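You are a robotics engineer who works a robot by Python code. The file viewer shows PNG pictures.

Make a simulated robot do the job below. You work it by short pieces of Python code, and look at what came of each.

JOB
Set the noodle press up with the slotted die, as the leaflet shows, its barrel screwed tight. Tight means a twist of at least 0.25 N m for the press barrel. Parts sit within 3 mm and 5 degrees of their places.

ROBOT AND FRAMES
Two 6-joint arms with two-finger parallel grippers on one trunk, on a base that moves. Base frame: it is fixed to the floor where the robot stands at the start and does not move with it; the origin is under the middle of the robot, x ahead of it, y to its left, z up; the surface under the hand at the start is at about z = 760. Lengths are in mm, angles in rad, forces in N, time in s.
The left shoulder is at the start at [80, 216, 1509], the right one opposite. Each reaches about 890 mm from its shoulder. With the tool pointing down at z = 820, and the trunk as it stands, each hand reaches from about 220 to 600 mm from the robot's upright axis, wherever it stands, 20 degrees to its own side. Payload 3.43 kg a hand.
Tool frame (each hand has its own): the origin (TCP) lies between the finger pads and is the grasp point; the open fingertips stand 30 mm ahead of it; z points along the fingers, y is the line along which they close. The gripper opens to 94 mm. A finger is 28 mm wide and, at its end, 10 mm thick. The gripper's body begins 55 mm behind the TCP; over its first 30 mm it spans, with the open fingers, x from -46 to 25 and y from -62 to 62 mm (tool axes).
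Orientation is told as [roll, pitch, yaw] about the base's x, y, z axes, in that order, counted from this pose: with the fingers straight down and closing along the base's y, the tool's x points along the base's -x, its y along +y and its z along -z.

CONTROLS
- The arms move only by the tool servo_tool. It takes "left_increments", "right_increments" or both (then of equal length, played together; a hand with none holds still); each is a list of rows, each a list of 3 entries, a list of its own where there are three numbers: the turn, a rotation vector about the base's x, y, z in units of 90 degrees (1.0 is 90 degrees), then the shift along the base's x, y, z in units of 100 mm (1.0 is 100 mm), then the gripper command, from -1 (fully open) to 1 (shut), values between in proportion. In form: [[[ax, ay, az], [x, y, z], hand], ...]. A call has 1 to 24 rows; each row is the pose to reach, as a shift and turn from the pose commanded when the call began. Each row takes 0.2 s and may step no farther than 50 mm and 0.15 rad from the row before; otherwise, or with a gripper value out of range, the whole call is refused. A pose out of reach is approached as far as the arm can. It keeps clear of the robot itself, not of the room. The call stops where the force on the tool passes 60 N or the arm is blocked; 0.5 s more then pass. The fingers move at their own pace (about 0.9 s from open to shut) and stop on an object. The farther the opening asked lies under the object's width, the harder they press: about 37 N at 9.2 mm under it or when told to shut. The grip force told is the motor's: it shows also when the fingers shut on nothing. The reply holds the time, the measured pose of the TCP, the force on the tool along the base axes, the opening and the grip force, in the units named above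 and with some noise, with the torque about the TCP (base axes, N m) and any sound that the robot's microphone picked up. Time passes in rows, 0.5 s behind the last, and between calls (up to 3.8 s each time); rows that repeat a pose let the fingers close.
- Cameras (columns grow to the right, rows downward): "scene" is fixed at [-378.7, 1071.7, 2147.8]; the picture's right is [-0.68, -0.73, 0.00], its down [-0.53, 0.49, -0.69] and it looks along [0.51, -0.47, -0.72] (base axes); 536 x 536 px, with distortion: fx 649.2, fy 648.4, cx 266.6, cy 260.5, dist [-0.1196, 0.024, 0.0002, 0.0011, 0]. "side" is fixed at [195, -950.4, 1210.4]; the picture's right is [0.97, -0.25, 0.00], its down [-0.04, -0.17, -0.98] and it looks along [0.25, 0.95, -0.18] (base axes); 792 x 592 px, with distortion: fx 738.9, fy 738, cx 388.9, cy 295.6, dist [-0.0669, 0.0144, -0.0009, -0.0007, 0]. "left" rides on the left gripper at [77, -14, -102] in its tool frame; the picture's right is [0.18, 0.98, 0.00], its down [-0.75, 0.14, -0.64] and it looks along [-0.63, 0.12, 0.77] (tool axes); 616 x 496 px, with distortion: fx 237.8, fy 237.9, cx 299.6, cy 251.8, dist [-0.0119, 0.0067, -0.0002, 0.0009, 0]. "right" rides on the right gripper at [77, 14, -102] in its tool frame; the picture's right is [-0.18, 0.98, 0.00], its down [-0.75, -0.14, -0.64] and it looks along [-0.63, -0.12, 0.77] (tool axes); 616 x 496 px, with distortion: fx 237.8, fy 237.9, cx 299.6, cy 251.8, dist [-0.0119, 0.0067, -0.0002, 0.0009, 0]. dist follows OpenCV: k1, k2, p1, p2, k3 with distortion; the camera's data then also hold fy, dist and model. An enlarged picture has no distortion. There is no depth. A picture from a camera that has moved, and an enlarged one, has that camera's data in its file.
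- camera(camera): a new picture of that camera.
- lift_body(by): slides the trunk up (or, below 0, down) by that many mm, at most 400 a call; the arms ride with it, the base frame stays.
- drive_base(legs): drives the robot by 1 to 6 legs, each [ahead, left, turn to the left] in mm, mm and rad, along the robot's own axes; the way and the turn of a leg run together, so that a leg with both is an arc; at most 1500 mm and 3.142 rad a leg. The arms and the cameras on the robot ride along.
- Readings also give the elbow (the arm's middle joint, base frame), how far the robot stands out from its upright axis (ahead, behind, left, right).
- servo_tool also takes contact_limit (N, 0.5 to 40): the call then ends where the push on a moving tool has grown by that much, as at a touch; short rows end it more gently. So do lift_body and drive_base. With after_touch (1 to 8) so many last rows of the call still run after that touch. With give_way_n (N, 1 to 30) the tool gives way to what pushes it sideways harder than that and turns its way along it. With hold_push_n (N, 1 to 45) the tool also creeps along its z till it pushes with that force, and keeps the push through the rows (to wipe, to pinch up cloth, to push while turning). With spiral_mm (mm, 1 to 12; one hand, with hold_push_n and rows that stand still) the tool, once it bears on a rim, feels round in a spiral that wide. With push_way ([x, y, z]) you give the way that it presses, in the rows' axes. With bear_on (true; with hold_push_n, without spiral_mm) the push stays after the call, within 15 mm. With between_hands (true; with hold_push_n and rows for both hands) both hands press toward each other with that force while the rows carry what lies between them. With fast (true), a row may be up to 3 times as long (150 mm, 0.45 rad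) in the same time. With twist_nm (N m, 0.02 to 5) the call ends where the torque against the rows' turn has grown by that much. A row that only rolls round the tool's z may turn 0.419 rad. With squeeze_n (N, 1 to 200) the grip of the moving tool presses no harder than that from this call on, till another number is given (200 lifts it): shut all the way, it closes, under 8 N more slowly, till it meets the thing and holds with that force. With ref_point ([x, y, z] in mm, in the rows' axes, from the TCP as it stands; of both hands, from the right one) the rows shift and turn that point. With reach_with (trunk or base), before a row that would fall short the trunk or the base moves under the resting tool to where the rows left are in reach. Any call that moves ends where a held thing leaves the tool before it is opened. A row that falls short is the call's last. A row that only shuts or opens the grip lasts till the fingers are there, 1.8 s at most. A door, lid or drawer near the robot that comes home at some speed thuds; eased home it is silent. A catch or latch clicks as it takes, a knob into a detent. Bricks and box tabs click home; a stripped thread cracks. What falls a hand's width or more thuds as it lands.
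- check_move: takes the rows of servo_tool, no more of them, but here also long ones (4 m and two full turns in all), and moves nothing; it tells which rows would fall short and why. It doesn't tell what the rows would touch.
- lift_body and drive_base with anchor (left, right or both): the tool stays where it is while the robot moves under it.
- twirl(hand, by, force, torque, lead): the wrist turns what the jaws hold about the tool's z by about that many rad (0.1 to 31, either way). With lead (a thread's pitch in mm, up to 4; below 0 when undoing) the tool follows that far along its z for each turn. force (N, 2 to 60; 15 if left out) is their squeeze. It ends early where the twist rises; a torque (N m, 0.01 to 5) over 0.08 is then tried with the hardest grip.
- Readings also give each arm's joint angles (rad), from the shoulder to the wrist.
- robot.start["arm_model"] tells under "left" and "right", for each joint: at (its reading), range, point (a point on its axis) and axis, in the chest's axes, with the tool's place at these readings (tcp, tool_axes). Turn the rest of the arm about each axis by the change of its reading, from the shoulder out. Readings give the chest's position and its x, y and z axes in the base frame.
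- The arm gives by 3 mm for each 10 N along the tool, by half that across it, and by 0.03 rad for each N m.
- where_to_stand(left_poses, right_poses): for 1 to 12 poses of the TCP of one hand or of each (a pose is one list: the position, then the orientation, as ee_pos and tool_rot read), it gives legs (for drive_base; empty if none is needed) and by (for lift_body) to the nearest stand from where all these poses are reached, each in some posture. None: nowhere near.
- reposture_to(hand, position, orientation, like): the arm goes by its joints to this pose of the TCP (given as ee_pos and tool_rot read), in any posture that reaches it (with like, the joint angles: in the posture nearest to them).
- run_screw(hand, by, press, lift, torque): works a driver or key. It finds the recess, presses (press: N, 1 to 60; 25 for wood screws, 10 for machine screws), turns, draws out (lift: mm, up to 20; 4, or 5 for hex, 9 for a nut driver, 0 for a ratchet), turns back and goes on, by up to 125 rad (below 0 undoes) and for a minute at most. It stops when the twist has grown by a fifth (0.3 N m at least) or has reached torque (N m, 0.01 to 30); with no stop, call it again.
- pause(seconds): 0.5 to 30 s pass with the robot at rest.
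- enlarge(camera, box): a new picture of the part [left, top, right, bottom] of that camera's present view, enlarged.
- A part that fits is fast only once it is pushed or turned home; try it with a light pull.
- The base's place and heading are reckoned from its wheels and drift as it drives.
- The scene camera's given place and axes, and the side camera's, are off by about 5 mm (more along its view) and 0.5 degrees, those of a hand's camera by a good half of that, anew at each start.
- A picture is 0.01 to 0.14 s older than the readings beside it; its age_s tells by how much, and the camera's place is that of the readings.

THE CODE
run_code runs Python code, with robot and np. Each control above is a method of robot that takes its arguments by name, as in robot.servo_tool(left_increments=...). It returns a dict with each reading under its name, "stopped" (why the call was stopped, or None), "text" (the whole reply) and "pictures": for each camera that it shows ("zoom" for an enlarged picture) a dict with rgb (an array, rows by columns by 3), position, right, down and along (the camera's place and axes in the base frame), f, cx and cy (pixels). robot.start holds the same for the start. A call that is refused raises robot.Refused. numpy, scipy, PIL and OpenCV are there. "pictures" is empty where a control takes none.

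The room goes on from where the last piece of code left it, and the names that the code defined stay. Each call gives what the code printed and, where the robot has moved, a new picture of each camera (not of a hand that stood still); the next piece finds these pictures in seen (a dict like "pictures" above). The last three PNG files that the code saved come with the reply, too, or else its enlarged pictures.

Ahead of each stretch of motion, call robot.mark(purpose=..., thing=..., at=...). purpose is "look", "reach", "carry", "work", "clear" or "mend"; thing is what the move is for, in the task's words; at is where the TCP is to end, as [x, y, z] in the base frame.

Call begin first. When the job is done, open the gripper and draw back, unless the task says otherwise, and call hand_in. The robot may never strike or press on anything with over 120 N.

Request:
begin()

```text
The code runs in /workdir/runs/start0.
t: 0.0
left_ee_pos: [414.1, 486.4, 1059.5]
left_tool_rot: [0.0, 0.001, -0.001]
left_contact_force: [0.3, 0.1, 0.4]
left_ft_torque: [0.0, 0.0, 0.0]
left_width: 94.0
left_grip_force: 0.1
left_joint angles: [0.682, 0.248, 0.0, 1.749, 0.0, -1.997, -0.682]
left_elbow: [177.4, 294.6, 1164.3]
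right_ee_pos: [603.3, 46.4, 1116.1]
right_tool_rot: [0.0, 0.0, -0.001]
right_contact_force: [-0.3, -0.3, -1.0]
right_ft_torque: [-0.01, 0.03, 0.01]
right_width: 93.9
right_grip_force: 0.1
right_joint angles: [-0.464, 0.733, 0.0, 1.134, 0.0, -1.868, 0.464]
right_elbow: [320.9, -95.5, 1263.3]
trunk travel left (down, up): [-840.0, 0.0]
robot x, y, heading: [-0.7, -0.3, -0.003]
stands out: [654.0, 332.0, 548.0, 309.0]
chest position: [0.1, -0.3, 1508.4]
chest axes: [[1.0, 0.0, -0.0003], [0.0, 1.0, -0.0001], [0.0003, 0.0001, 1.0]]
at 0 s; pictures: scene, right, left, side
```

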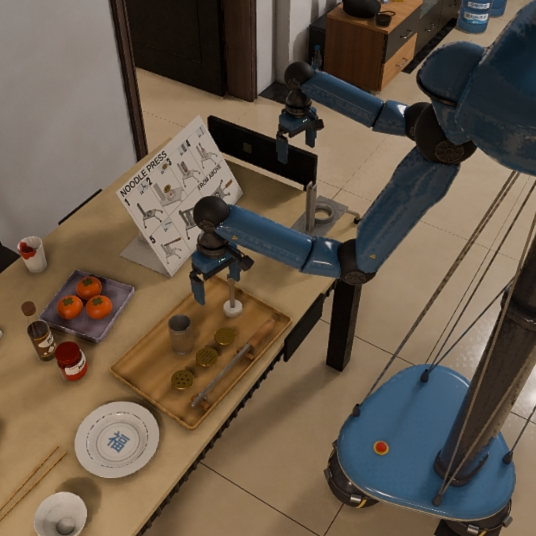

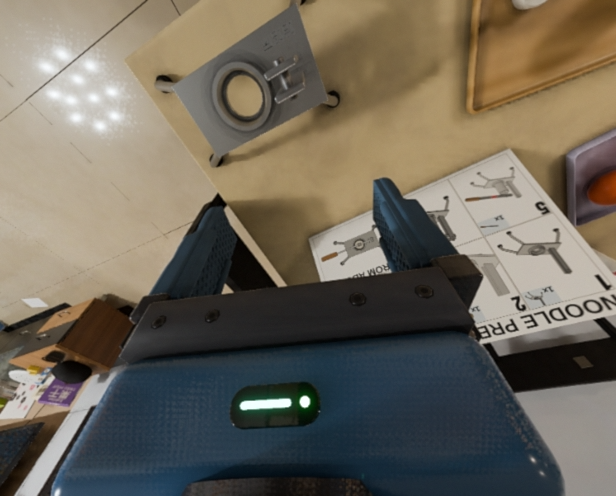

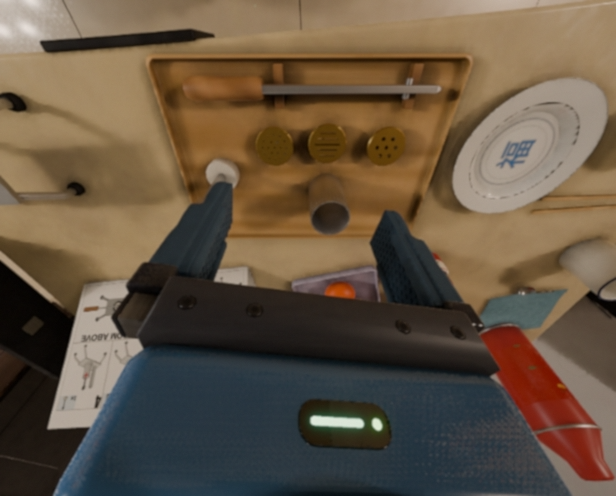

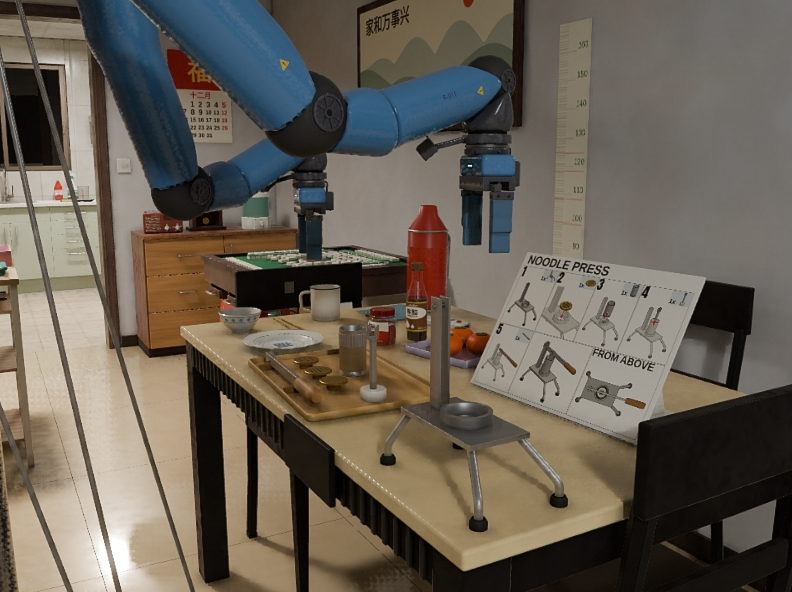

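```python
import numpy as np, cv2
from PIL import Image
print(robot.start.keys())
for k,v in robot.start['pictures'].items():
    print(k,{a:(b if a!='rgb' else b.shape) for a,b in v.items()})
r=robot.enlarge(camera='side',box=[465,245,715,450])
print(r['text'])
Image.fromarray(r['pictures']['zoom']['rgb']).save('a.png')
r=robot.enlarge(camera='scene',box=[110,110,250,280])
Image.fromarray(r['pictures']['zoom']['rgb']).save('b.png')
print({a:(b if a!='rgb' else b.shape) for a,b in r['pictures']['zoom'].items()})
print(robot.start['arm_model'])
```

```text
dict_keys(['stopped', 'text', 't', 'left_ee_pos', 'left_tool_rot', 'left_contact_force', 'left_ft_torque', 'left_width', 'left_grip_force', 'left_joint angles', 'left_elbow', 'right_ee_pos', 'right_tool_rot', 'right_contact_force', 'right_ft_torque', 'right_width', 'right_grip_force', 'right_joint angles', 'right_elbow', 'trunk travel left (down, up)', 'robot x, y, heading', 'stands out', 'chest position', 'chest axes', 'pictures', 'arm_model'])
scene {'position': array([-378.7, 1071.7, 2147.8]), 'right': array([-0.6784, -0.7347,  0.    ]), 'down': array([-0.5309,  0.4903, -0.6912]), 'along': array([ 0.5078, -0.4689, -0.7227]), 'f': 649.2, 'cx': 266.6, 'cy': 260.5, 'fy': 648.4, 'dist': array([-0.1196,  0.024 ,  0.0002,  0.0011,  0.    ]), 'model': 'radial', 'age_s': 0.121, 'rgb': (536, 536, 3)}
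right {'position': array([ 526.1,   61.4, 1217.1]), 'right': array([ 1.834e-01,  9.831e-01, -7.000e-04]), 'down': array([ 0.7541, -0.1402,  0.6416]), 'along': array([ 0.6306, -0.1182, -0.767 ]), 'f': 237.8, 'cx': 299.6, 'cy': 251.8, 'fy': 237.9, 'dist': array([-0.0119,  0.0067, -0.0002,  0.0009,  0.    ]), 'model': 'radial', 'age_s': 0.053, 'rgb': (496, 616, 3)}
left {'position': array([ 337.7,  473.2, 1159. ]), 'right': array([-0.1858,  0.9826,  0.    ]), 'down': array([0.7534, 0.1425, 0.6419]), 'along': array([ 0.6308,  0.1193, -0.7667]), 'f': 237.8, 'cx': 299.6, 'cy': 251.8, 'fy': 237.9, 'dist': array([-0.0119,  0.0067, -0.0002,  0.0009,  0.    ]), 'model': 'radial', 'age_s': 0.037, 'rgb': (496, 616, 3)}
side {'position': array([ 195. , -950.4, 1210.4]), 'right': array([ 0.9671, -0.2544,  0.    ]), 'down': array([-0.0446, -0.1697, -0.9845]), 'along': array([ 0.2504,  0.9521, -0.1755]), 'f': 738.9, 'cx': 388.9, 'cy': 295.6, 'fy': 738.0, 'dist': array([-0.0669,  0.0144, -0.0009, -0.0007,  0.    ]), 'model': 'radial', 'age_s': 0.095, 'rgb': (592, 792, 3)}
2.82 times; it has an f, cx and cy of its own
{'position': array([-378.7, 1071.7, 2147.8]), 'right': array([-0.6784, -0.7347,  0.    ]), 'down': array([-0.5309,  0.4903, -0.6912]), 'along': array([ 0.5078, -0.4689, -0.7227]), 'f': 2017.5, 'cx': 540.6, 'cy': 474.9, 'age_s': 0.121, 'rgb': (536, 536, 3)}
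{'left': {'at': [0.68207, 0.24714, 0.0, 1.74934, 0.0, -1.99648, -0.68207], 'range': [[-1.8675, 1.8675], [-1.15192, 2.16421], [0.0, 0.0], [0.03491, 2.56563], [-2.86234, 2.86234], [-2.00713, 2.00713], [-3.00197, 3.00197]], 'point': [[79.6, 215.4, 102.1], [79.6, 215.4, 0.3], [100.3, 232.2, -105.2], [176.4, 294.0, -342.1], [260.1, 362.0, -333.8], [412.7, 486.0, -244.6], [412.7, 486.0, -314.6]], 'axis': [[-0.0003, -0.0001, 1.0], [0.6305, -0.7762, 0.0001], [0.0, 0.0, 0.0], [0.6305, -0.7762, 0.0001], [-0.7068, -0.5741, -0.4132], [0.6305, -0.7762, 0.0], [-0.0003, -0.0002, 1.0]], 'slides': [False, False, False, False, False, False, False], 'tcp': [412.8, 486.0, -449.6], 'tool_axes': [[-1.0, 0.0, -0.0003], [0.0, 1.0, 0.0002], [0.0003, 0.0002, -1.0]]}, 'right': {'at': [-0.46461, 0.73269, 0.0, 1.13499, 0.0, -1.86768, 0.46461], 'range': [[-1.8675, 1.8675], [-1.15192, 2.16421], [0.0, 0.0], [0.03491, 2.56563], [-2.86234, 2.86234], [-2.00713, 2.00713], [-3.00197, 3.00197]], 'point': [[79.6, -215.8, 102.1], [79.6, -215.8, 0.2], [144.7, -183.2, -80.6], [321.0, -94.9, -244.4], [417.6, -46.5, -250.0], [602.2, 46.0, -186.8], [602.2, 46.0, -256.8]], 'axis': [[0.0003, 0.0001, -1.0], [0.448, -0.894, 0.0], [0.0, 0.0, 0.0], [0.448, -0.894, 0.0], [0.8548, 0.4284, 0.2928], [0.448, -0.894, 0.0001], [0.0002, 0.0001, -1.0]], 'slides': [False, False, False, False, False, False, False], 'tcp': [602.2, 46.1, -391.8], 'tool_axes': [[-1.0, 0.0001, -0.0002], [0.0001, 1.0, 0.0001], [0.0002, 0.0001, -1.0]]}}
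at 0 s; pictures: a.png, b.png
```

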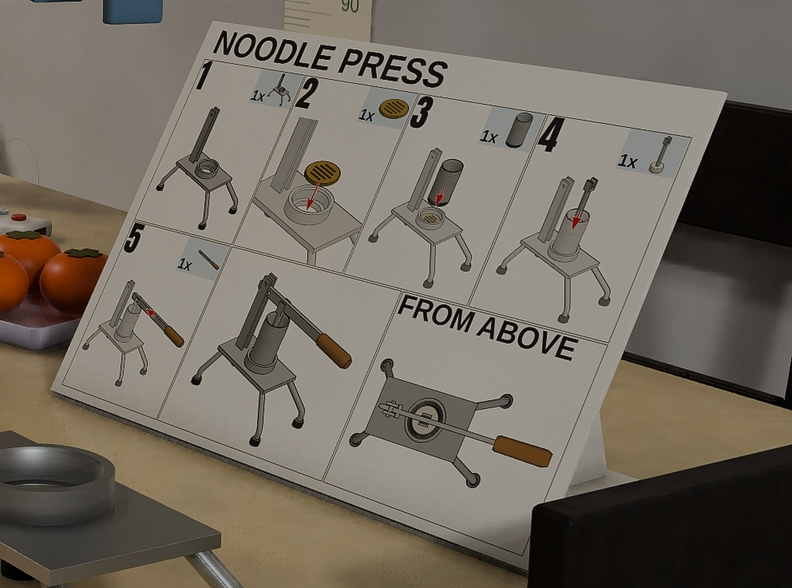

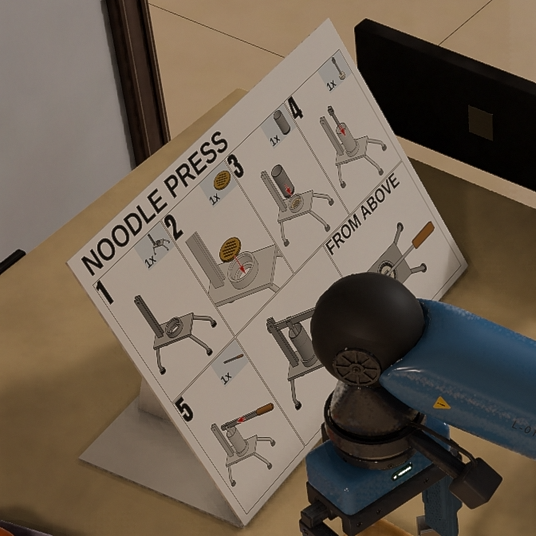

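```python
def zoom(cam,box,name=None):
    r=robot.enlarge(camera=cam,box=box)
    p=r['pictures']['zoom']
    if name: Image.fromarray(p['rgb']).save(name)
    return p
zoom('side',[470,310,600,410],'a.png')
zoom('side',[570,265,700,365],'b.png')
zoom('side',[555,335,685,435],'c.png');
```

```text
at 0 s; pictures: a.png, b.png, c.png
```

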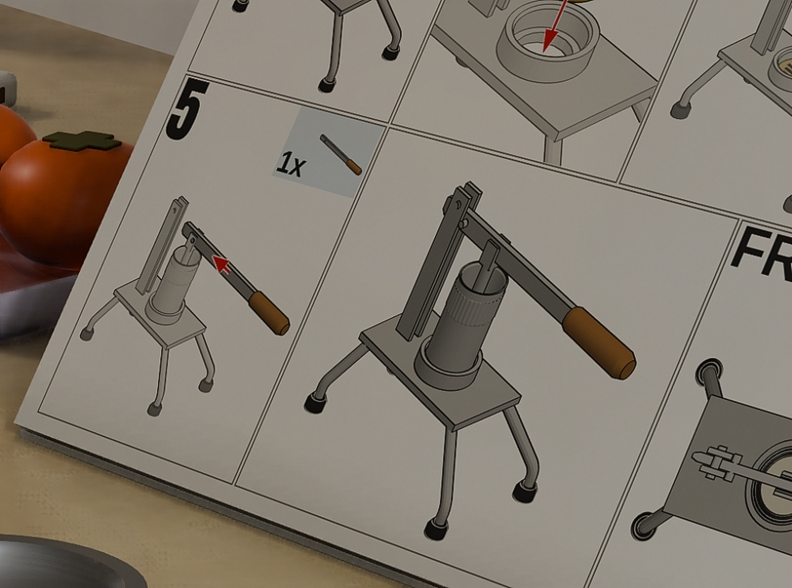

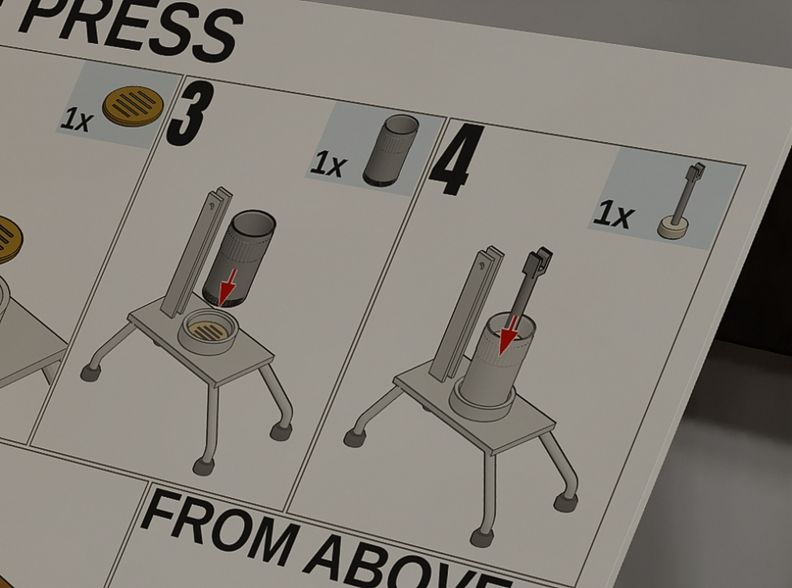

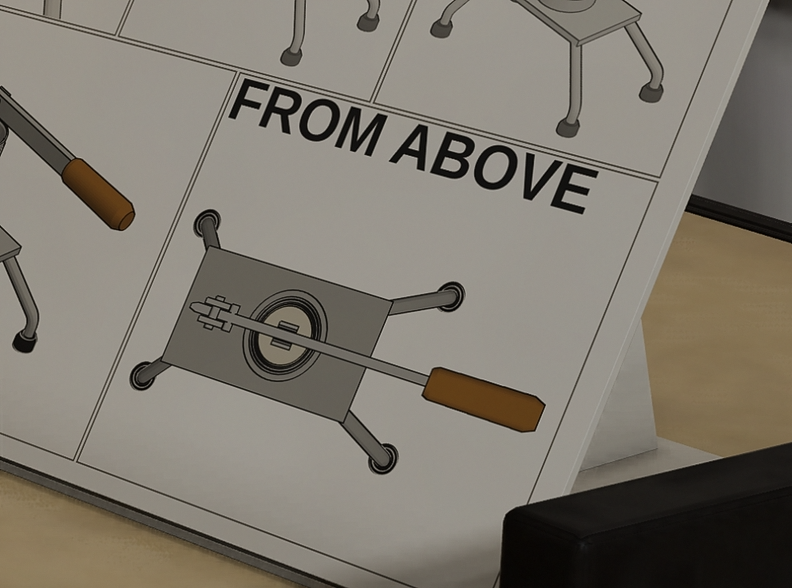

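```python
zS1=zoom('side',[370,285,590,545],'a.png')
zS2=zoom('side',[245,305,425,425],'b.png')
zC1=zoom('scene',[150,270,300,420],'c.png');
```

```text
at 0 s; pictures: a.png, b.png, c.png
```

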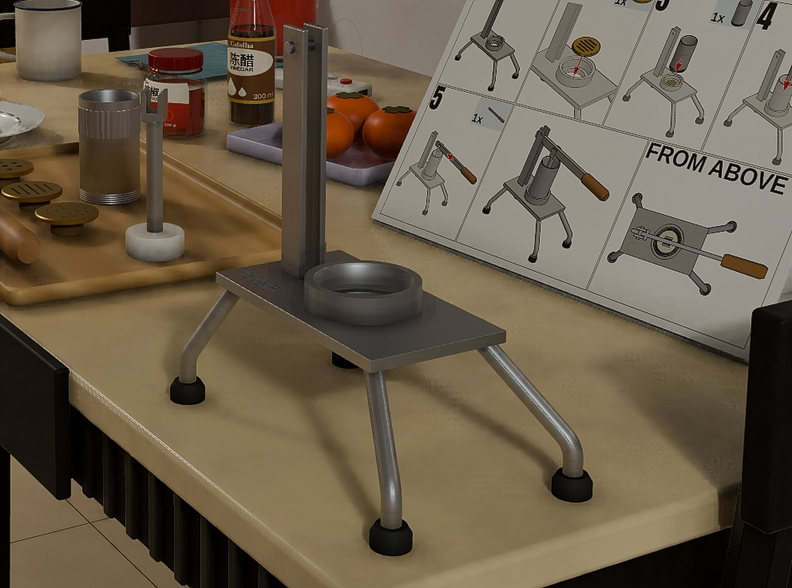

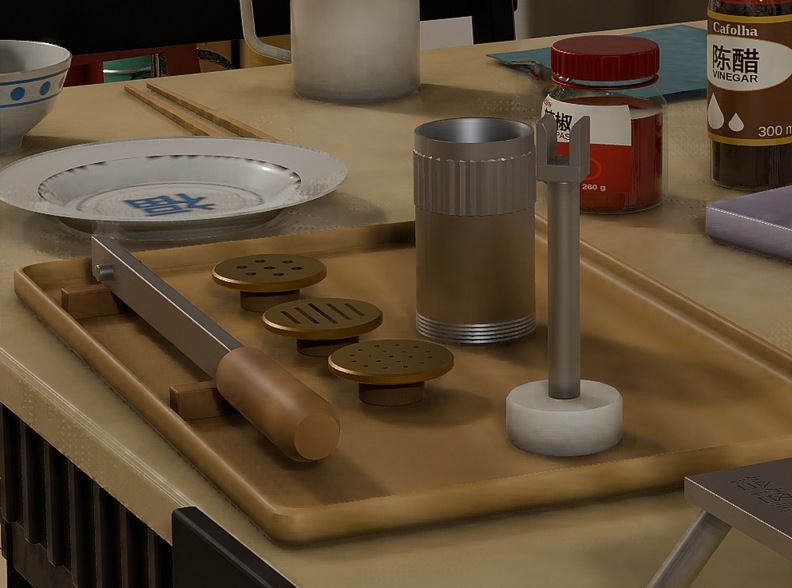

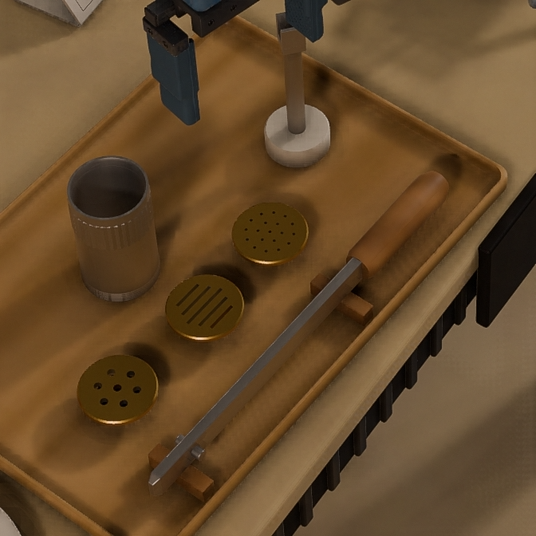

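```python
zoom('side',[410,285,480,340],'a.png')
zoom('side',[255,345,325,395],'b.png')
zoom('right',[150,0,350,170],'c.png');
```

```text
at 0 s; pictures: a.png, b.png, c.png
```

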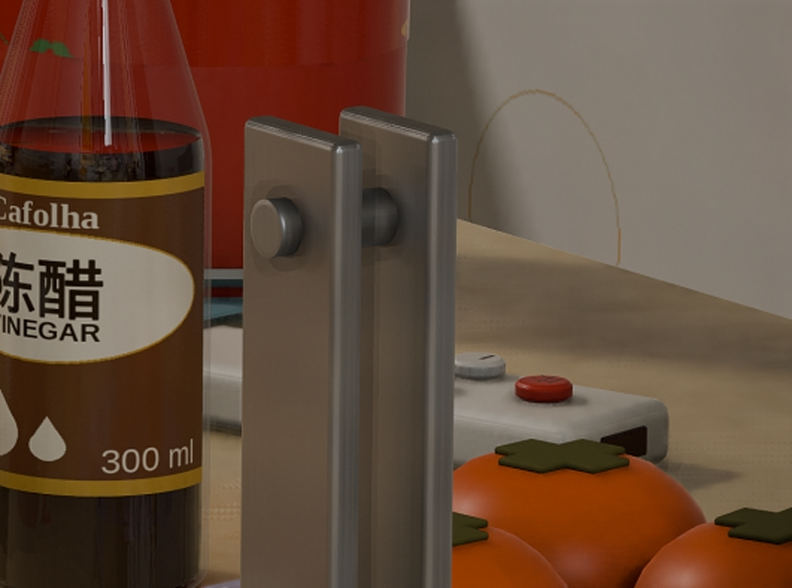

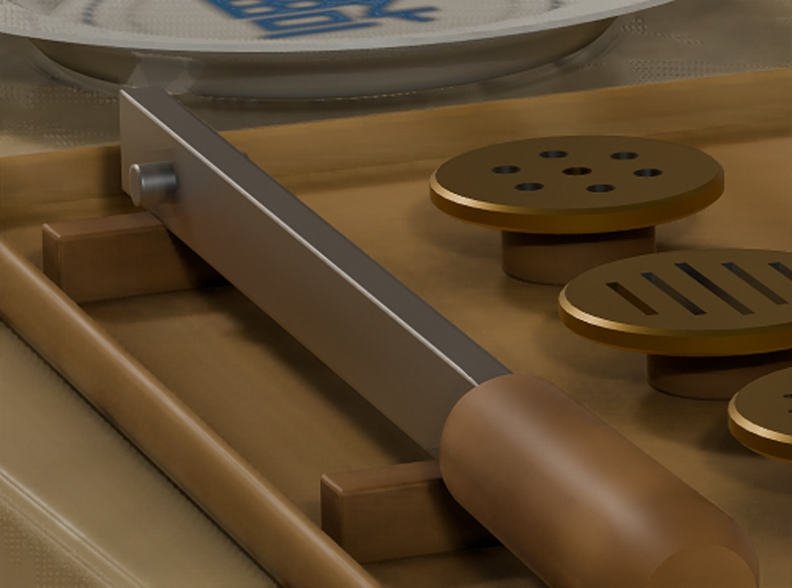

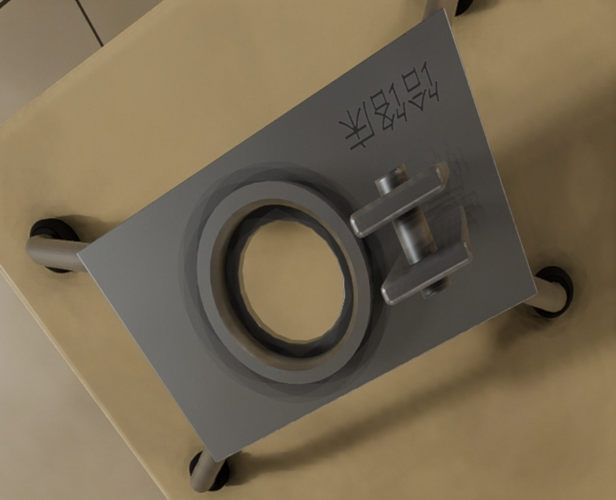

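```python
zoom('left',[360,55,460,135],'a.png')
zoom('left',[240,105,420,245],'b.png')
zoom('scene',[285,170,365,250],'c.png');
```

```text
at 0 s; pictures: a.png, b.png, c.png
```

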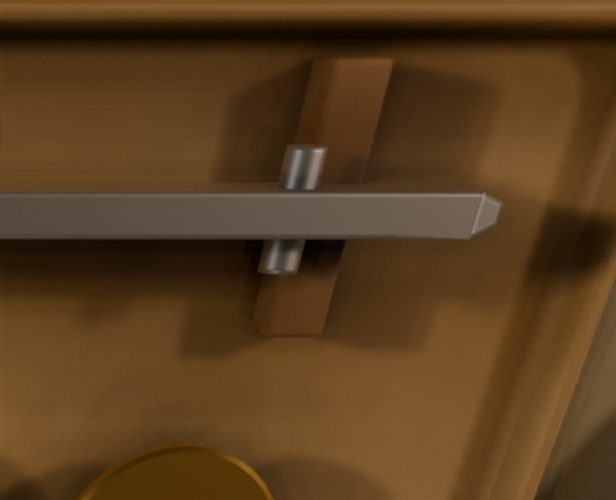

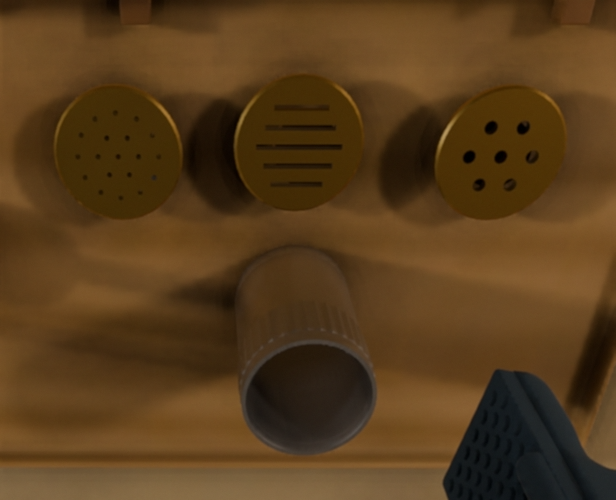

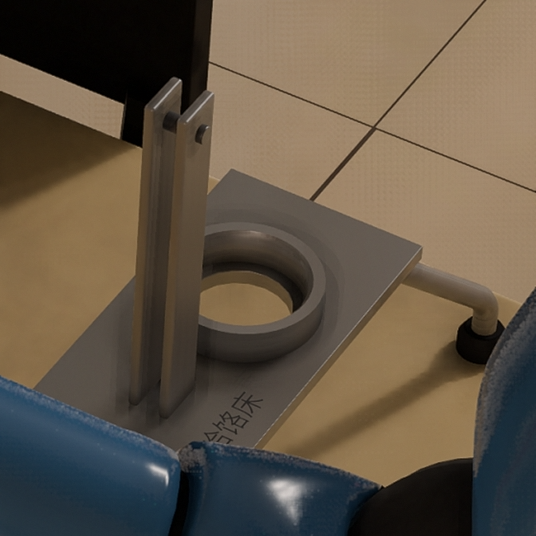

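```python
zoom('side',[525,335,585,380],'a.png')
zoom('side',[480,335,530,373],'b.png')
zoom('side',[575,370,635,415],'c.png');
```

```text
at 0 s; pictures: a.png, b.png, c.png
```

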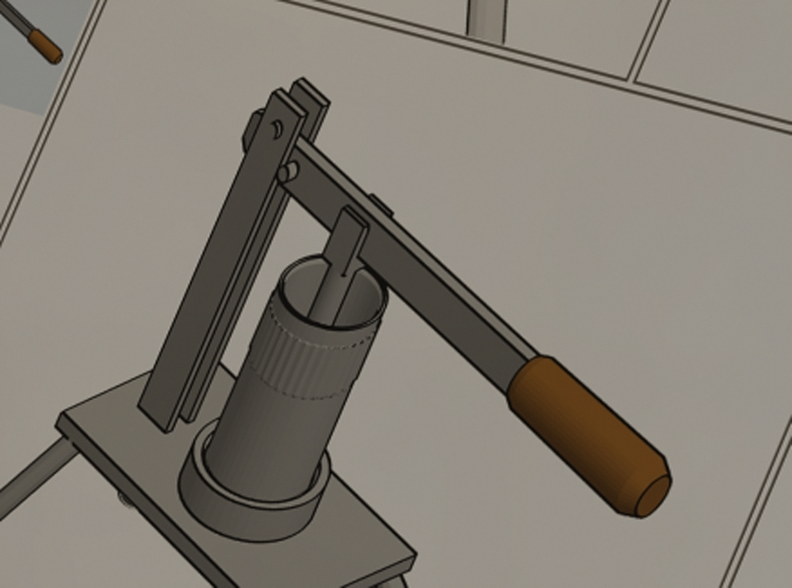

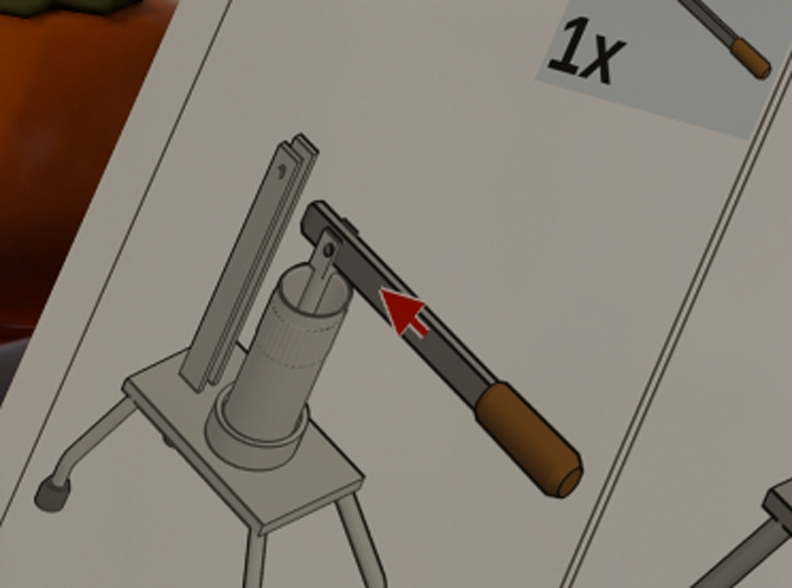

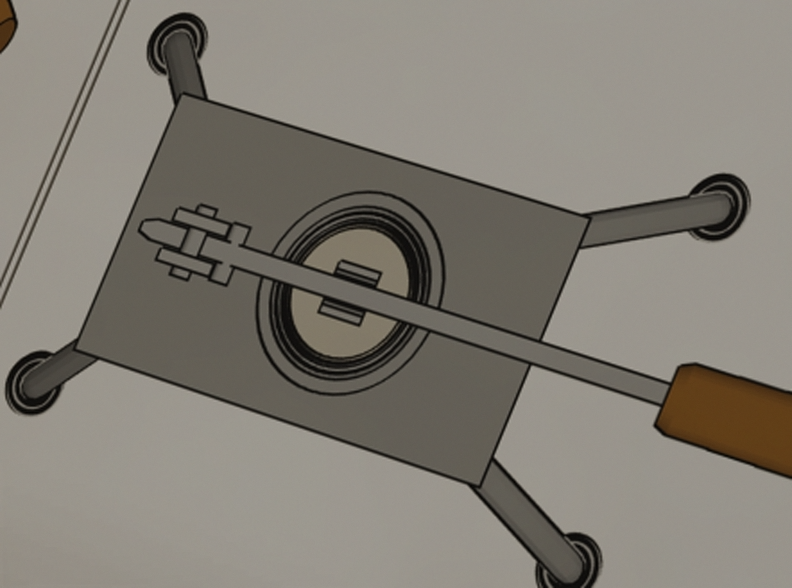

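```python
zoom('right',[300,215,400,285],'a.png')
zoom('right',[440,150,560,240],'b.png')
zoom('scene',[150,225,195,270],'c.png');
```

```text
at 0 s; pictures: a.png, b.png, c.png
```

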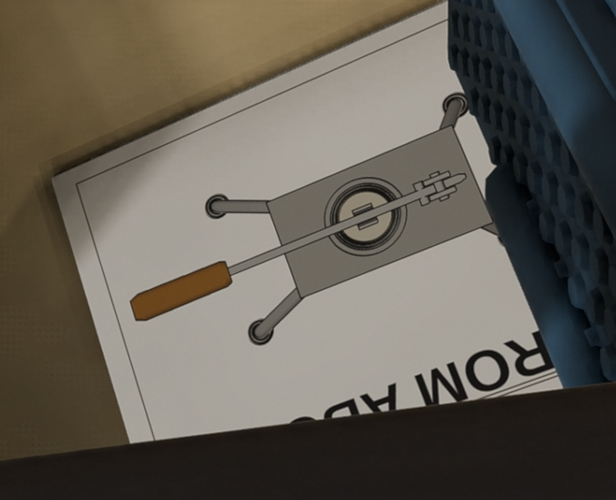

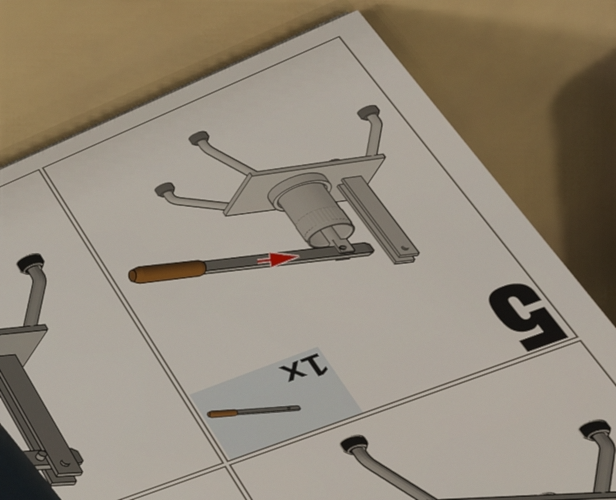

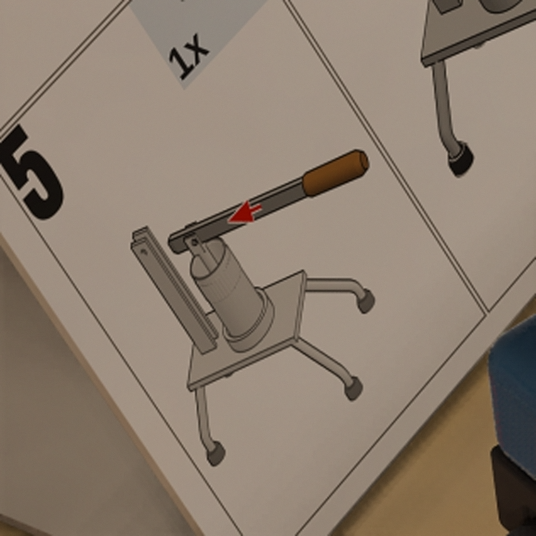

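```python
from scipy.spatial.transform import Rotation as Rot
from scipy.optimize import least_squares
def Rcam(c): return np.array([c['right'],c['down'],c['along']],float)
def orth(R):
    u,s,vt=np.linalg.svd(R); return u@vt
def proj(c,P):
    P=np.atleast_2d(np.asarray(P,float))
    q=(P-c['position'])@orth(Rcam(c)).T
    x=q[:,0]/q[:,2]; y=q[:,1]/q[:,2]
    if 'dist' in c:
        k1,k2,p1,p2,k3=c['dist']; r2=x*x+y*y; d=1+k1*r2+k2*r2*r2+k3*r2**3
        x,y=x*d+2*p1*x*y+p2*(r2+2*x*x), y*d+p1*(r2+2*y*y)+2*p2*x*y
    return np.stack([c['f']*x+c['cx'],c.get('fy',c['f'])*y+c['cy']],1)
def ray(c,uv):
    K=np.array([[c['f'],0,c['cx']],[0,c.get('fy',c['f']),c['cy']],[0,0,1]])
    if 'dist' in c:
        xy=cv2.undistortPoints(np.array([[uv]],float),K,np.array(c['dist'],float))[0,0]
    else:
        xy=np.array([(uv[0]-c['cx'])/c['f'],(uv[1]-c['cy'])/c['f']])
    d=orth(Rcam(c)).T@np.array([xy[0],xy[1],1]); return d/np.linalg.norm(d)
def onz(c,uv,z):
    d=ray(c,uv); return c['position']+d*(z-c['position'][2])/d[2]
def tri(obs):
    A=np.zeros((3,3));b=np.zeros(3)
    for c,uv in obs:
        d=ray(c,uv); M=np.eye(3)-np.outer(d,d); A+=M; b+=M@c['position']
    P=np.linalg.solve(A,b)
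    res=[float(np.linalg.norm(np.cross(P-c['position'],ray(c,uv)))) for c,uv in obs]
    return P.round(1),np.round(res,1)
np.set_printoptions(suppress=True,precision=3,linewidth=160)
Z={}
Z['R_press']=zoom('right',[150,0,350,170])
Z['C_press']=zoom('scene',[285,170,365,250])
Z['S_press']=zoom('side',[390,380,540,460],'a.png')
Z['S_post']=zoom('side',[410,285,480,340])
Z['R_ring']=zoom('right',[200,45,315,140],'b.png')
Z['S_legs']=zoom('side',[370,400,580,545],'c.png')
for k,v in Z.items(): print(k,v['f'],v['cx'],v['cy'],v['rgb'].shape, v['right'],v['along'])
```

```text
R_press 695.9 454.6 740.0 (500, 616, 3) [ 0.183  0.983 -0.001] [ 0.631 -0.118 -0.767]
C_press 4321.0 -122.5 606.2 (536, 536, 3) [-0.678 -0.735  0.   ] [ 0.508 -0.469 -0.723]
S_press 3872.7 -5.8 -362.6 (588, 792, 3) [ 0.967 -0.254  0.   ] [ 0.25   0.952 -0.175]
S_post 7875.4 -202.9 112.8 (588, 792, 3) [ 0.967 -0.254  0.   ] [ 0.25   0.952 -0.175]
R_ring 1241.5 529.8 1085.2 (500, 616, 3) [ 0.183  0.983 -0.001] [ 0.631 -0.118 -0.767]
S_legs 2751.2 70.6 -372.5 (588, 792, 3) [ 0.967 -0.254  0.   ] [ 0.25   0.952 -0.175]
at 0 s; pictures: a.png, b.png, c.png
```

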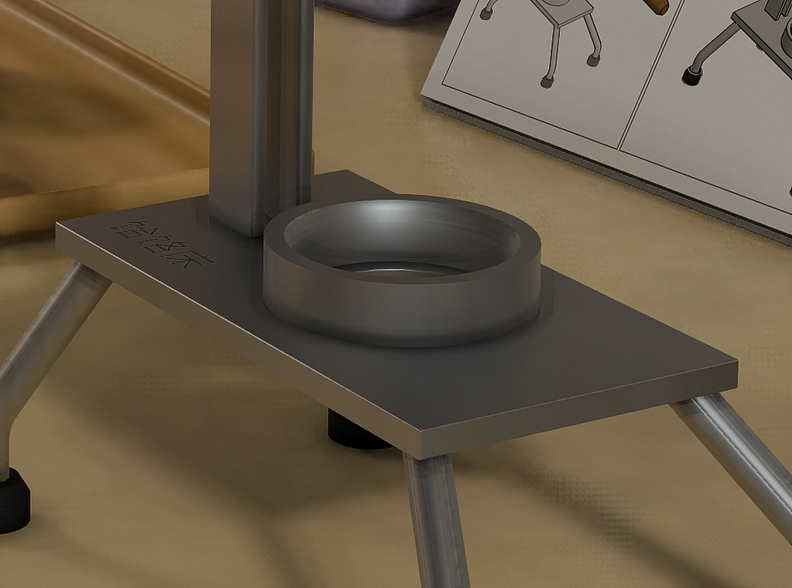

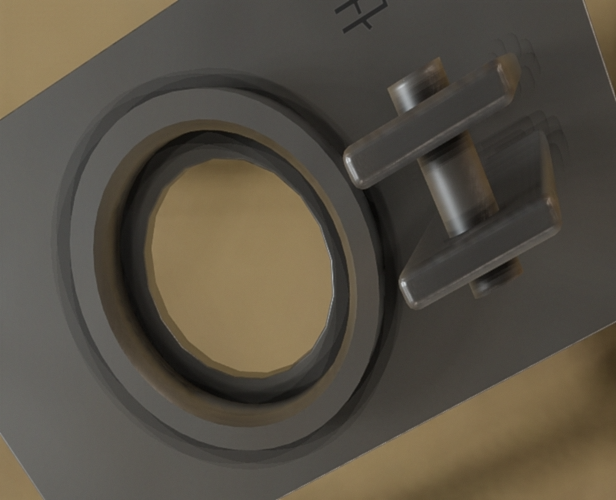

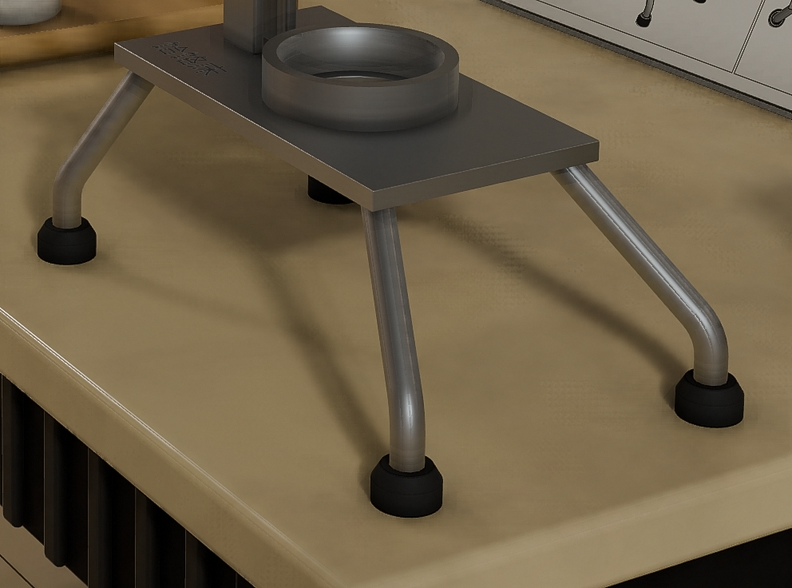

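```python
R,S,C=Z['R_press'],Z['S_press'],Z['C_press']
A=tri([(R,(78,254)),(S,(421,431)),(C,(422,247))]);print(A)
print(tri([(R,(78,254)),(S,(421,431))]))
B=tri([(R,(446,8)),(S,(56,222))]);print(B)
Cc=tri([(R,(536,292)),(S,(347,170))]);print(Cc)
D=tri([(R,(217,461)),(S,(738,361)),(C,(231,169))]);print(D)
print(tri([(R,(217,461)),(S,(738,361))]))
# ring centre
print('ring',tri([(Z['R_ring'],(226,270)),(S,(402,239))]), tri([(Z['R_ring'],(226,270)),(S,(402,239)),(C,(246,278))]))
# pin end (-x side)
print('pin -x',tri([(Z['R_ring'],(413,72)),(Z['S_post'],(266,228)),(C,(205,134))]))
Z['S_tray']=zoom('side',[285,315,405,410],'a.png')
Z['L_tray']=zoom('left',[195,110,365,245],'b.png')
Z['C_tray']=zoom('scene',[160,275,250,395],'c.png')
```

```text
(array([ 528. , -102.9,  851.7]), array([1.8, 1.7, 2.4]))
(array([ 526.8, -104.5,  851.6]), array([0.8, 0.8]))
(array([482.6,  66.3, 852.8]), array([1.9, 1.9]))
(array([576.9,  88.4, 853.8]), array([0.6, 0.6]))
(array([623.2, -78.8, 851.5]), array([2.9, 0.7, 3.2]))
(array([621.4, -80.7, 851.6]), array([0.5, 0.5]))
ring (array([553.1, -16.8, 869.3]), array([0.5, 0.5])) (array([554.5, -15.1, 869.1]), array([2.5, 0.4, 2.7]))
pin -x (array([ 526.1,   49.2, 1006.9]), array([3.5, 2.2, 3.7]))
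at 0 s; pictures: a.png, b.png, c.png
```

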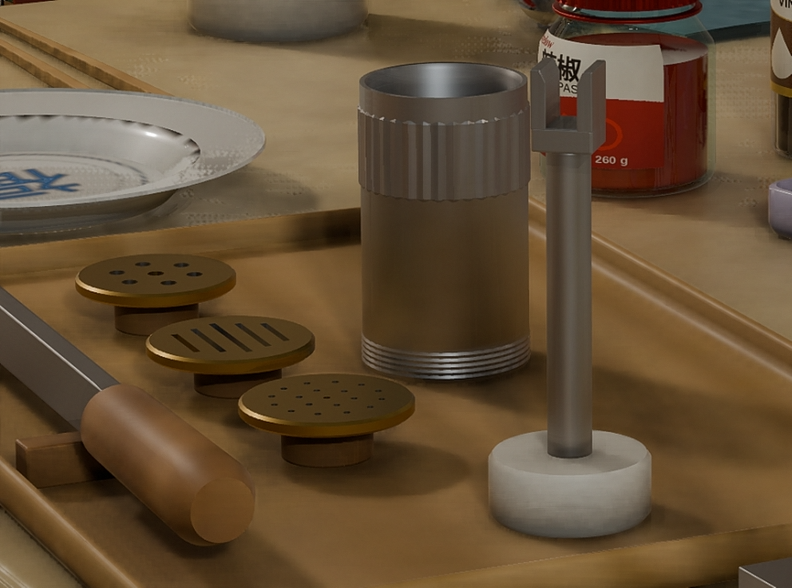

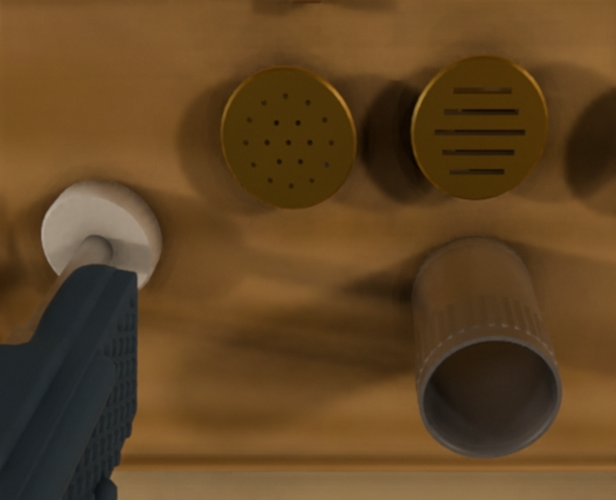

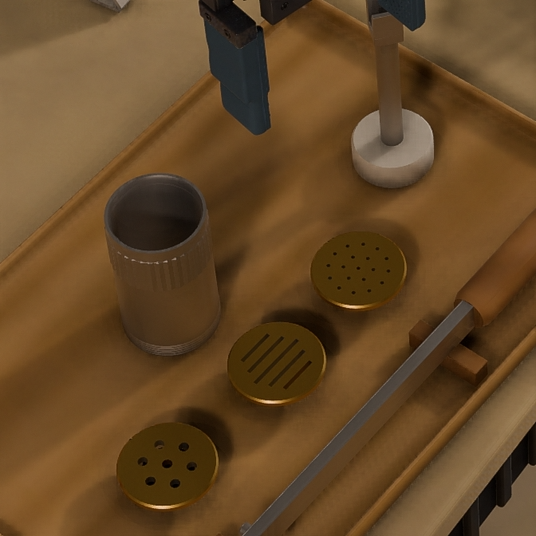

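```python
Z['L_dies']=zoom('left',[240,105,420,245])
Z['L_lever']=zoom('left',[360,55,460,135])
Z['S_lever']=zoom('side',[255,345,325,395])
Z['C_nose']=zoom('scene',[180,380,225,425],'a.png')
Z['L_handle']=zoom('left',[170,50,310,125],'b.png')
Z['S_fork']=zoom('side',[350,315,398,351],'c.png')
St,Lt,Ct=Z['S_tray'],Z['L_tray'],Z['C_tray']
print(tri([(St,(326,397.5)),(Lt,(288.5,142.5)),(Ct,(358,268))]))
print(tri([(St,(230,337)),(Lt,(479.5,132.5)),(Ct,(276.5,361))]))
print(tri([(St,(155.5,273)),(Z['L_dies'],(500.5,157)),(Ct,(167,464))]))
print(tri([(St,(444,80)),(Lt,(490,397)),(Ct,(156,212.5))]))
print(tri([(St,(570,451)),(Ct,(391.5,140))]))
```

```text
(array([450.8, 454.8, 787. ]), array([1.1, 1.5, 1.7]))
(array([431.9, 531.8, 787.4]), array([1. , 1.1, 1.1]))
(array([419.5, 620. , 787.4]), array([0.7, 0.7, 0.4]))
(array([509. , 549.2, 867.7]), array([1. , 1.7, 0.9]))
(array([512.5, 374.9, 787.2]), array([0.1, 0.1]))
at 0 s; pictures: a.png, b.png, c.png
```

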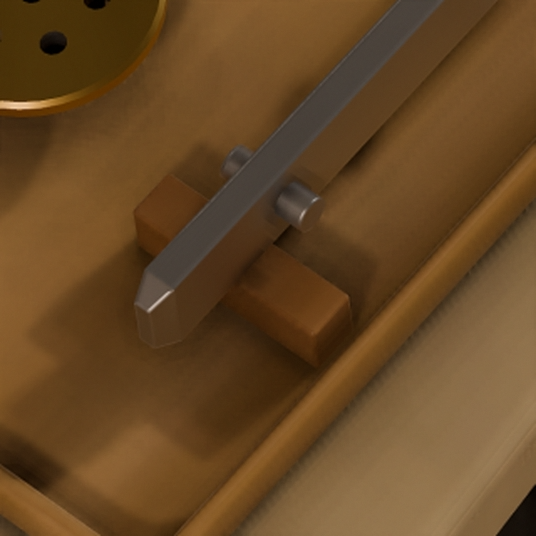

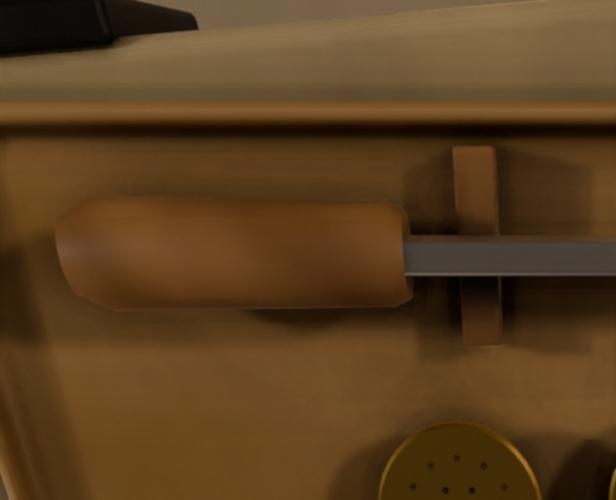

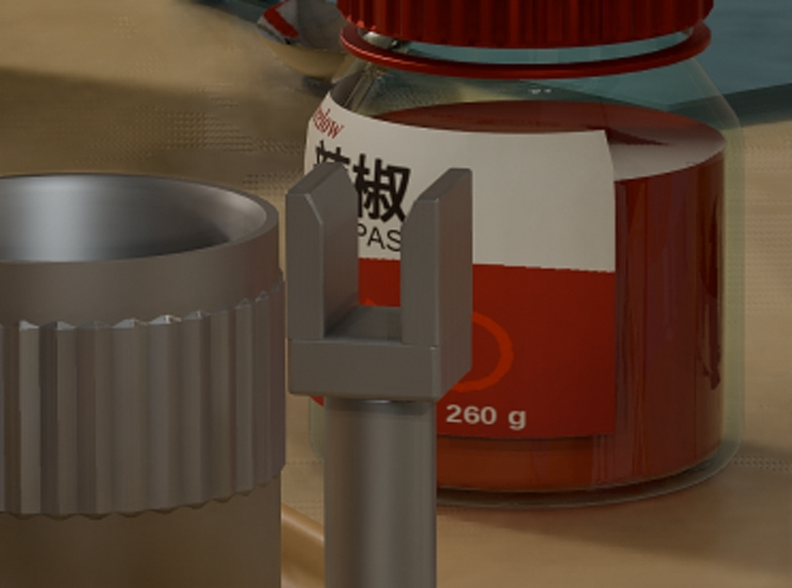

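```python
for i in range(4):
    r=robot.camera(camera='left'); p=r['pictures']['left']; print(p['position'],p['right'],p['along'],r.get('left_ee_pos'), r['text'][:100])
for k in ['L_tray','L_dies','L_lever','L_handle']: print(Z[k]['position'],Z[k]['right'],Z[k]['along'])
for k in ['R_press','R_ring']: print(Z[k]['position'],Z[k]['right'],Z[k]['along'])
print(robot.start['text'][:300])
```

```text
[ 337.7  473.2 1159. ] [-0.186  0.983  0.   ] [ 0.631  0.119 -0.767] None taken
[ 337.7  473.2 1159. ] [-0.186  0.983  0.   ] [ 0.631  0.119 -0.767] None taken
[ 337.7  473.2 1159. ] [-0.186  0.983  0.   ] [ 0.631  0.119 -0.767] None taken
[ 337.7  473.2 1159. ] [-0.186  0.983  0.   ] [ 0.631  0.119 -0.767] None taken
[ 337.7  473.2 1159. ] [-0.186  0.983  0.   ] [ 0.631  0.119 -0.767]
[ 337.7  473.2 1159. ] [-0.186  0.983  0.   ] [ 0.631  0.119 -0.767]
[ 337.7  473.2 1159. ] [-0.186  0.983  0.   ] [ 0.631  0.119 -0.767]
[ 337.7  473.2 1159. ] [-0.186  0.983  0.   ] [ 0.631  0.119 -0.767]
[ 526.1   61.4 1217.1] [ 0.183  0.983 -0.001] [ 0.631 -0.118 -0.767]
[ 526.1   61.4 1217.1] [ 0.183  0.983 -0.001] [ 0.631 -0.118 -0.767]
t: 0.0
left_ee_pos: [414.1, 486.4, 1059.5]
left_tool_rot: [0.0, 0.001, -0.001]
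left_contact_force: [0.3, 0.1, 0.4]
left_ft_torque: [0.0, 0.0, 0.0]
left_width: 94.0
left_grip_force: 0.1
left_joint angles: [0.682, 0.248, 0.0, 1.749, 0.0, -1.997, -0.682]
left_elbow: [177.4, 294.6, 1164.3]
right_ee_pos:
at 0 s; pictures: none, as the robot has not moved
```

```python
CORR={k:np.zeros(6) for k in ['side','scene','left','right']}
def cname(k): return {'S':'side','C':'scene','L':'left','R':'right'}[k[0]]
def corrected(c,x):
    R=orth(Rcam(c)); d=dict(c)
    d['position']=np.array(c['position'])+R.T@x[:3]
    Rn=Rot.from_rotvec(x[3:]).as_matrix()@R
    d['right'],d['down'],d['along']=Rn
    return d
def CZ(k): return corrected(Z[k],CORR[cname(k)])
OBS={
'A':[('R_press',(78,254)),('S_press',(421,431)),('C_press',(422,247))],
'B':[('R_press',(446,8)),('S_press',(56,222))],
'C':[('R_press',(536,292)),('S_press',(347,170))],
'D':[('R_press',(217,461)),('S_press',(738,361)),('C_press',(231,169))],
'd1':[('S_tray',(326,397.5)),('L_tray',(288.5,142.5)),('C_tray',(358,268))],
'd2':[('S_tray',(230,337)),('L_tray',(479.5,132.5)),('C_tray',(276.5,361))],
'd3':[('S_tray',(155.5,273)),('L_dies',(500.5,157)),('C_tray',(167,464))],
'bt':[('S_tray',(444,80)),('L_tray',(490,396)),('C_tray',(156,212.5))],
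'pl':[('S_tray',(570,451)),('C_tray',(391.5,140))],
'pin':[('R_ring',(413,72)),('S_post',(266,228)),('C_press',(205,134))],
'blk1':[('L_lever',(393,58)),('C_nose',(318,333)),('S_lever',(46,226))],
}
SAMEZ=[['A','B','C','D'],['d1','d2','d3']]
def bundle(verbose=True,extra=None):
    names=list(OBS); cams=list(CORR)
    P0=np.array([tri([(CZ(k),uv) for k,uv in OBS[n]])[0] for n in names])
    sig={'side':[4,4,6,.007,.007,.007],'scene':[4,4,6,.007,.007,.007],'left':[2,2,3,.004,.004,.004],'right':[2,2,3,.004,.004,.004]}
    def f(x):
        cs={c:x[6*i:6*i+6] for i,c in enumerate(cams)}
        P={n:x[24+3*i:27+3*i] for i,n in enumerate(names)}
        r=[];cache={}
        for n in names:
            for k,uv in OBS[n]:
                if k not in cache: cache[k]=corrected(Z[k],cs[cname(k)])
                c=cache[k]; dist=np.linalg.norm(P[n]-c['position'])
                r+=list((proj(c,P[n])[0]-uv)*dist/c['f']/0.4)
        for c in cams: r+=list(cs[c]/sig[c])
        for g in SAMEZ:
            for n in g[1:]: r.append((P[n][2]-P[g[0]][2])/0.2)
        if extra: r+=list(extra(P))
        return np.array(r)
    x0=np.concatenate([CORR[c] for c in cams]+[P0.ravel()])
    s=least_squares(f,x0,loss='soft_l1',x_scale=np.array([1,1,1,.002,.002,.002]*4+[1]*P0.size))
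    for i,c in enumerate(cams): CORR[c]=s.x[6*i:6*i+6]
    P={n:s.x[24+3*i:27+3*i] for i,n in enumerate(names)}
    if verbose:
        for c in cams: print(c,CORR[c][:3].round(1),np.degrees(CORR[c][3:]).round(2))
        for n in names: print(n,P[n].round(1),tri([(CZ(k),uv) for k,uv in OBS[n]])[1])
    return P
PT=bundle()
for a,b in ['AB','DC','AD','BC']:
    d=PT[b]-PT[a]; print(a,b,np.linalg.norm(d).round(1),np.degrees(np.arctan2(d[1],d[0])).round(2))
```

```text
side [2.2 3.7 1.3] [ 0.15  0.02 -0.18]
scene [ 0.4  2.3 -2.5] [ 0.06 -0.08 -0.26]
left [-3.1 -1.5 -0.2] [-0.12  0.16 -0.01]
right [ 3.4  1.6 -3.3] [ 0.03  0.04 -0.18]
A [ 527.1 -105.2  845. ] [0.1 0.1 0.2]
B [483.2  70.1 845. ] [0.1 0.1]
C [579.3  93.  845. ] [0.1 0.1]
D [623.3 -80.8 844.9] [0.2 0.1 0.2]
d1 [451.3 451.7 779.9] [0.5 0.3 0.2]
d2 [432.6 529.5 779.9] [0.4 0.3 0.1]
d3 [420.3 618.7 779.9] [0.2 0.2 0.2]
bt [510.5 547.  860.6] [0.7 1.  0.3]
pl [512.7 372.8 780.2] [0.5 0.5]
pin [ 525.6   48.9 1000.7] [0.1 0.1 0.1]
blk1 [317.5 625.2 774.7] [0.3 0.3 0.3]
A B 180.6 104.06
D C 179.3 104.19
A D 99.2 14.19
B C 98.8 13.42
at 0 s; pictures: none, as the robot has not moved
```

```python
def draw(c,polys,name,pts=None,scale=1):
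    im=c['rgb'].copy()
    if scale!=1: im=cv2.resize(im,None,fx=scale,fy=scale,interpolation=cv2.INTER_CUBIC)
    cols=[(255,0,0),(0,255,0),(0,160,255),(255,255,0),(255,0,255),(0,255,255)]
    for i,P in enumerate(polys):
        uv=(proj(c,P)+0.5)*scale-0.5
        cv2.polylines(im,[np.round(uv*16).astype(np.int32)],False,cols[i%6],1,cv2.LINE_AA,4)
    if pts is not None:
        for u in (proj(c,pts)+0.5)*scale-0.5: cv2.circle(im,(int(u[0]*16),int(u[1]*16)),32,(255,0,0),1,cv2.LINE_AA,4)
    if name: Image.fromarray(im).save(name)
    return im
def circ(c,r,n=72):
    t=np.linspace(0,2*np.pi,n+1); return np.array(c)+np.stack([r*np.cos(t),r*np.sin(t),0*t],1)
def tips(tcp,w=94):
    out=[]
    for s in (1,-1):
        out.append(np.array(tcp)+np.array([[-14,s*w/2,-30],[14,s*w/2,-30],[14,s*(w/2+10),-30],[-14,s*(w/2+10),-30],[-14,s*w/2,-30],[-14,s*w/2,0]]))
    return out
TR=np.array([602.6,45.9,1116.5]);TL=np.array([413.4,485.9,1059.1])
Z['S_rf']=zoom('side',[440,140,530,260]); Z['S_lf']=zoom('side',[280,180,350,265]); Z['C_lf']=zoom('scene',[180,240,260,315])
draw(Z['S_rf'],tips(TR),'a.png'); draw(Z['S_lf'],tips(TL),'b.png'); draw(Z['C_lf'],tips(TL),'c.png');
```

```text
at 0 s; pictures: a.png, b.png, c.png
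```

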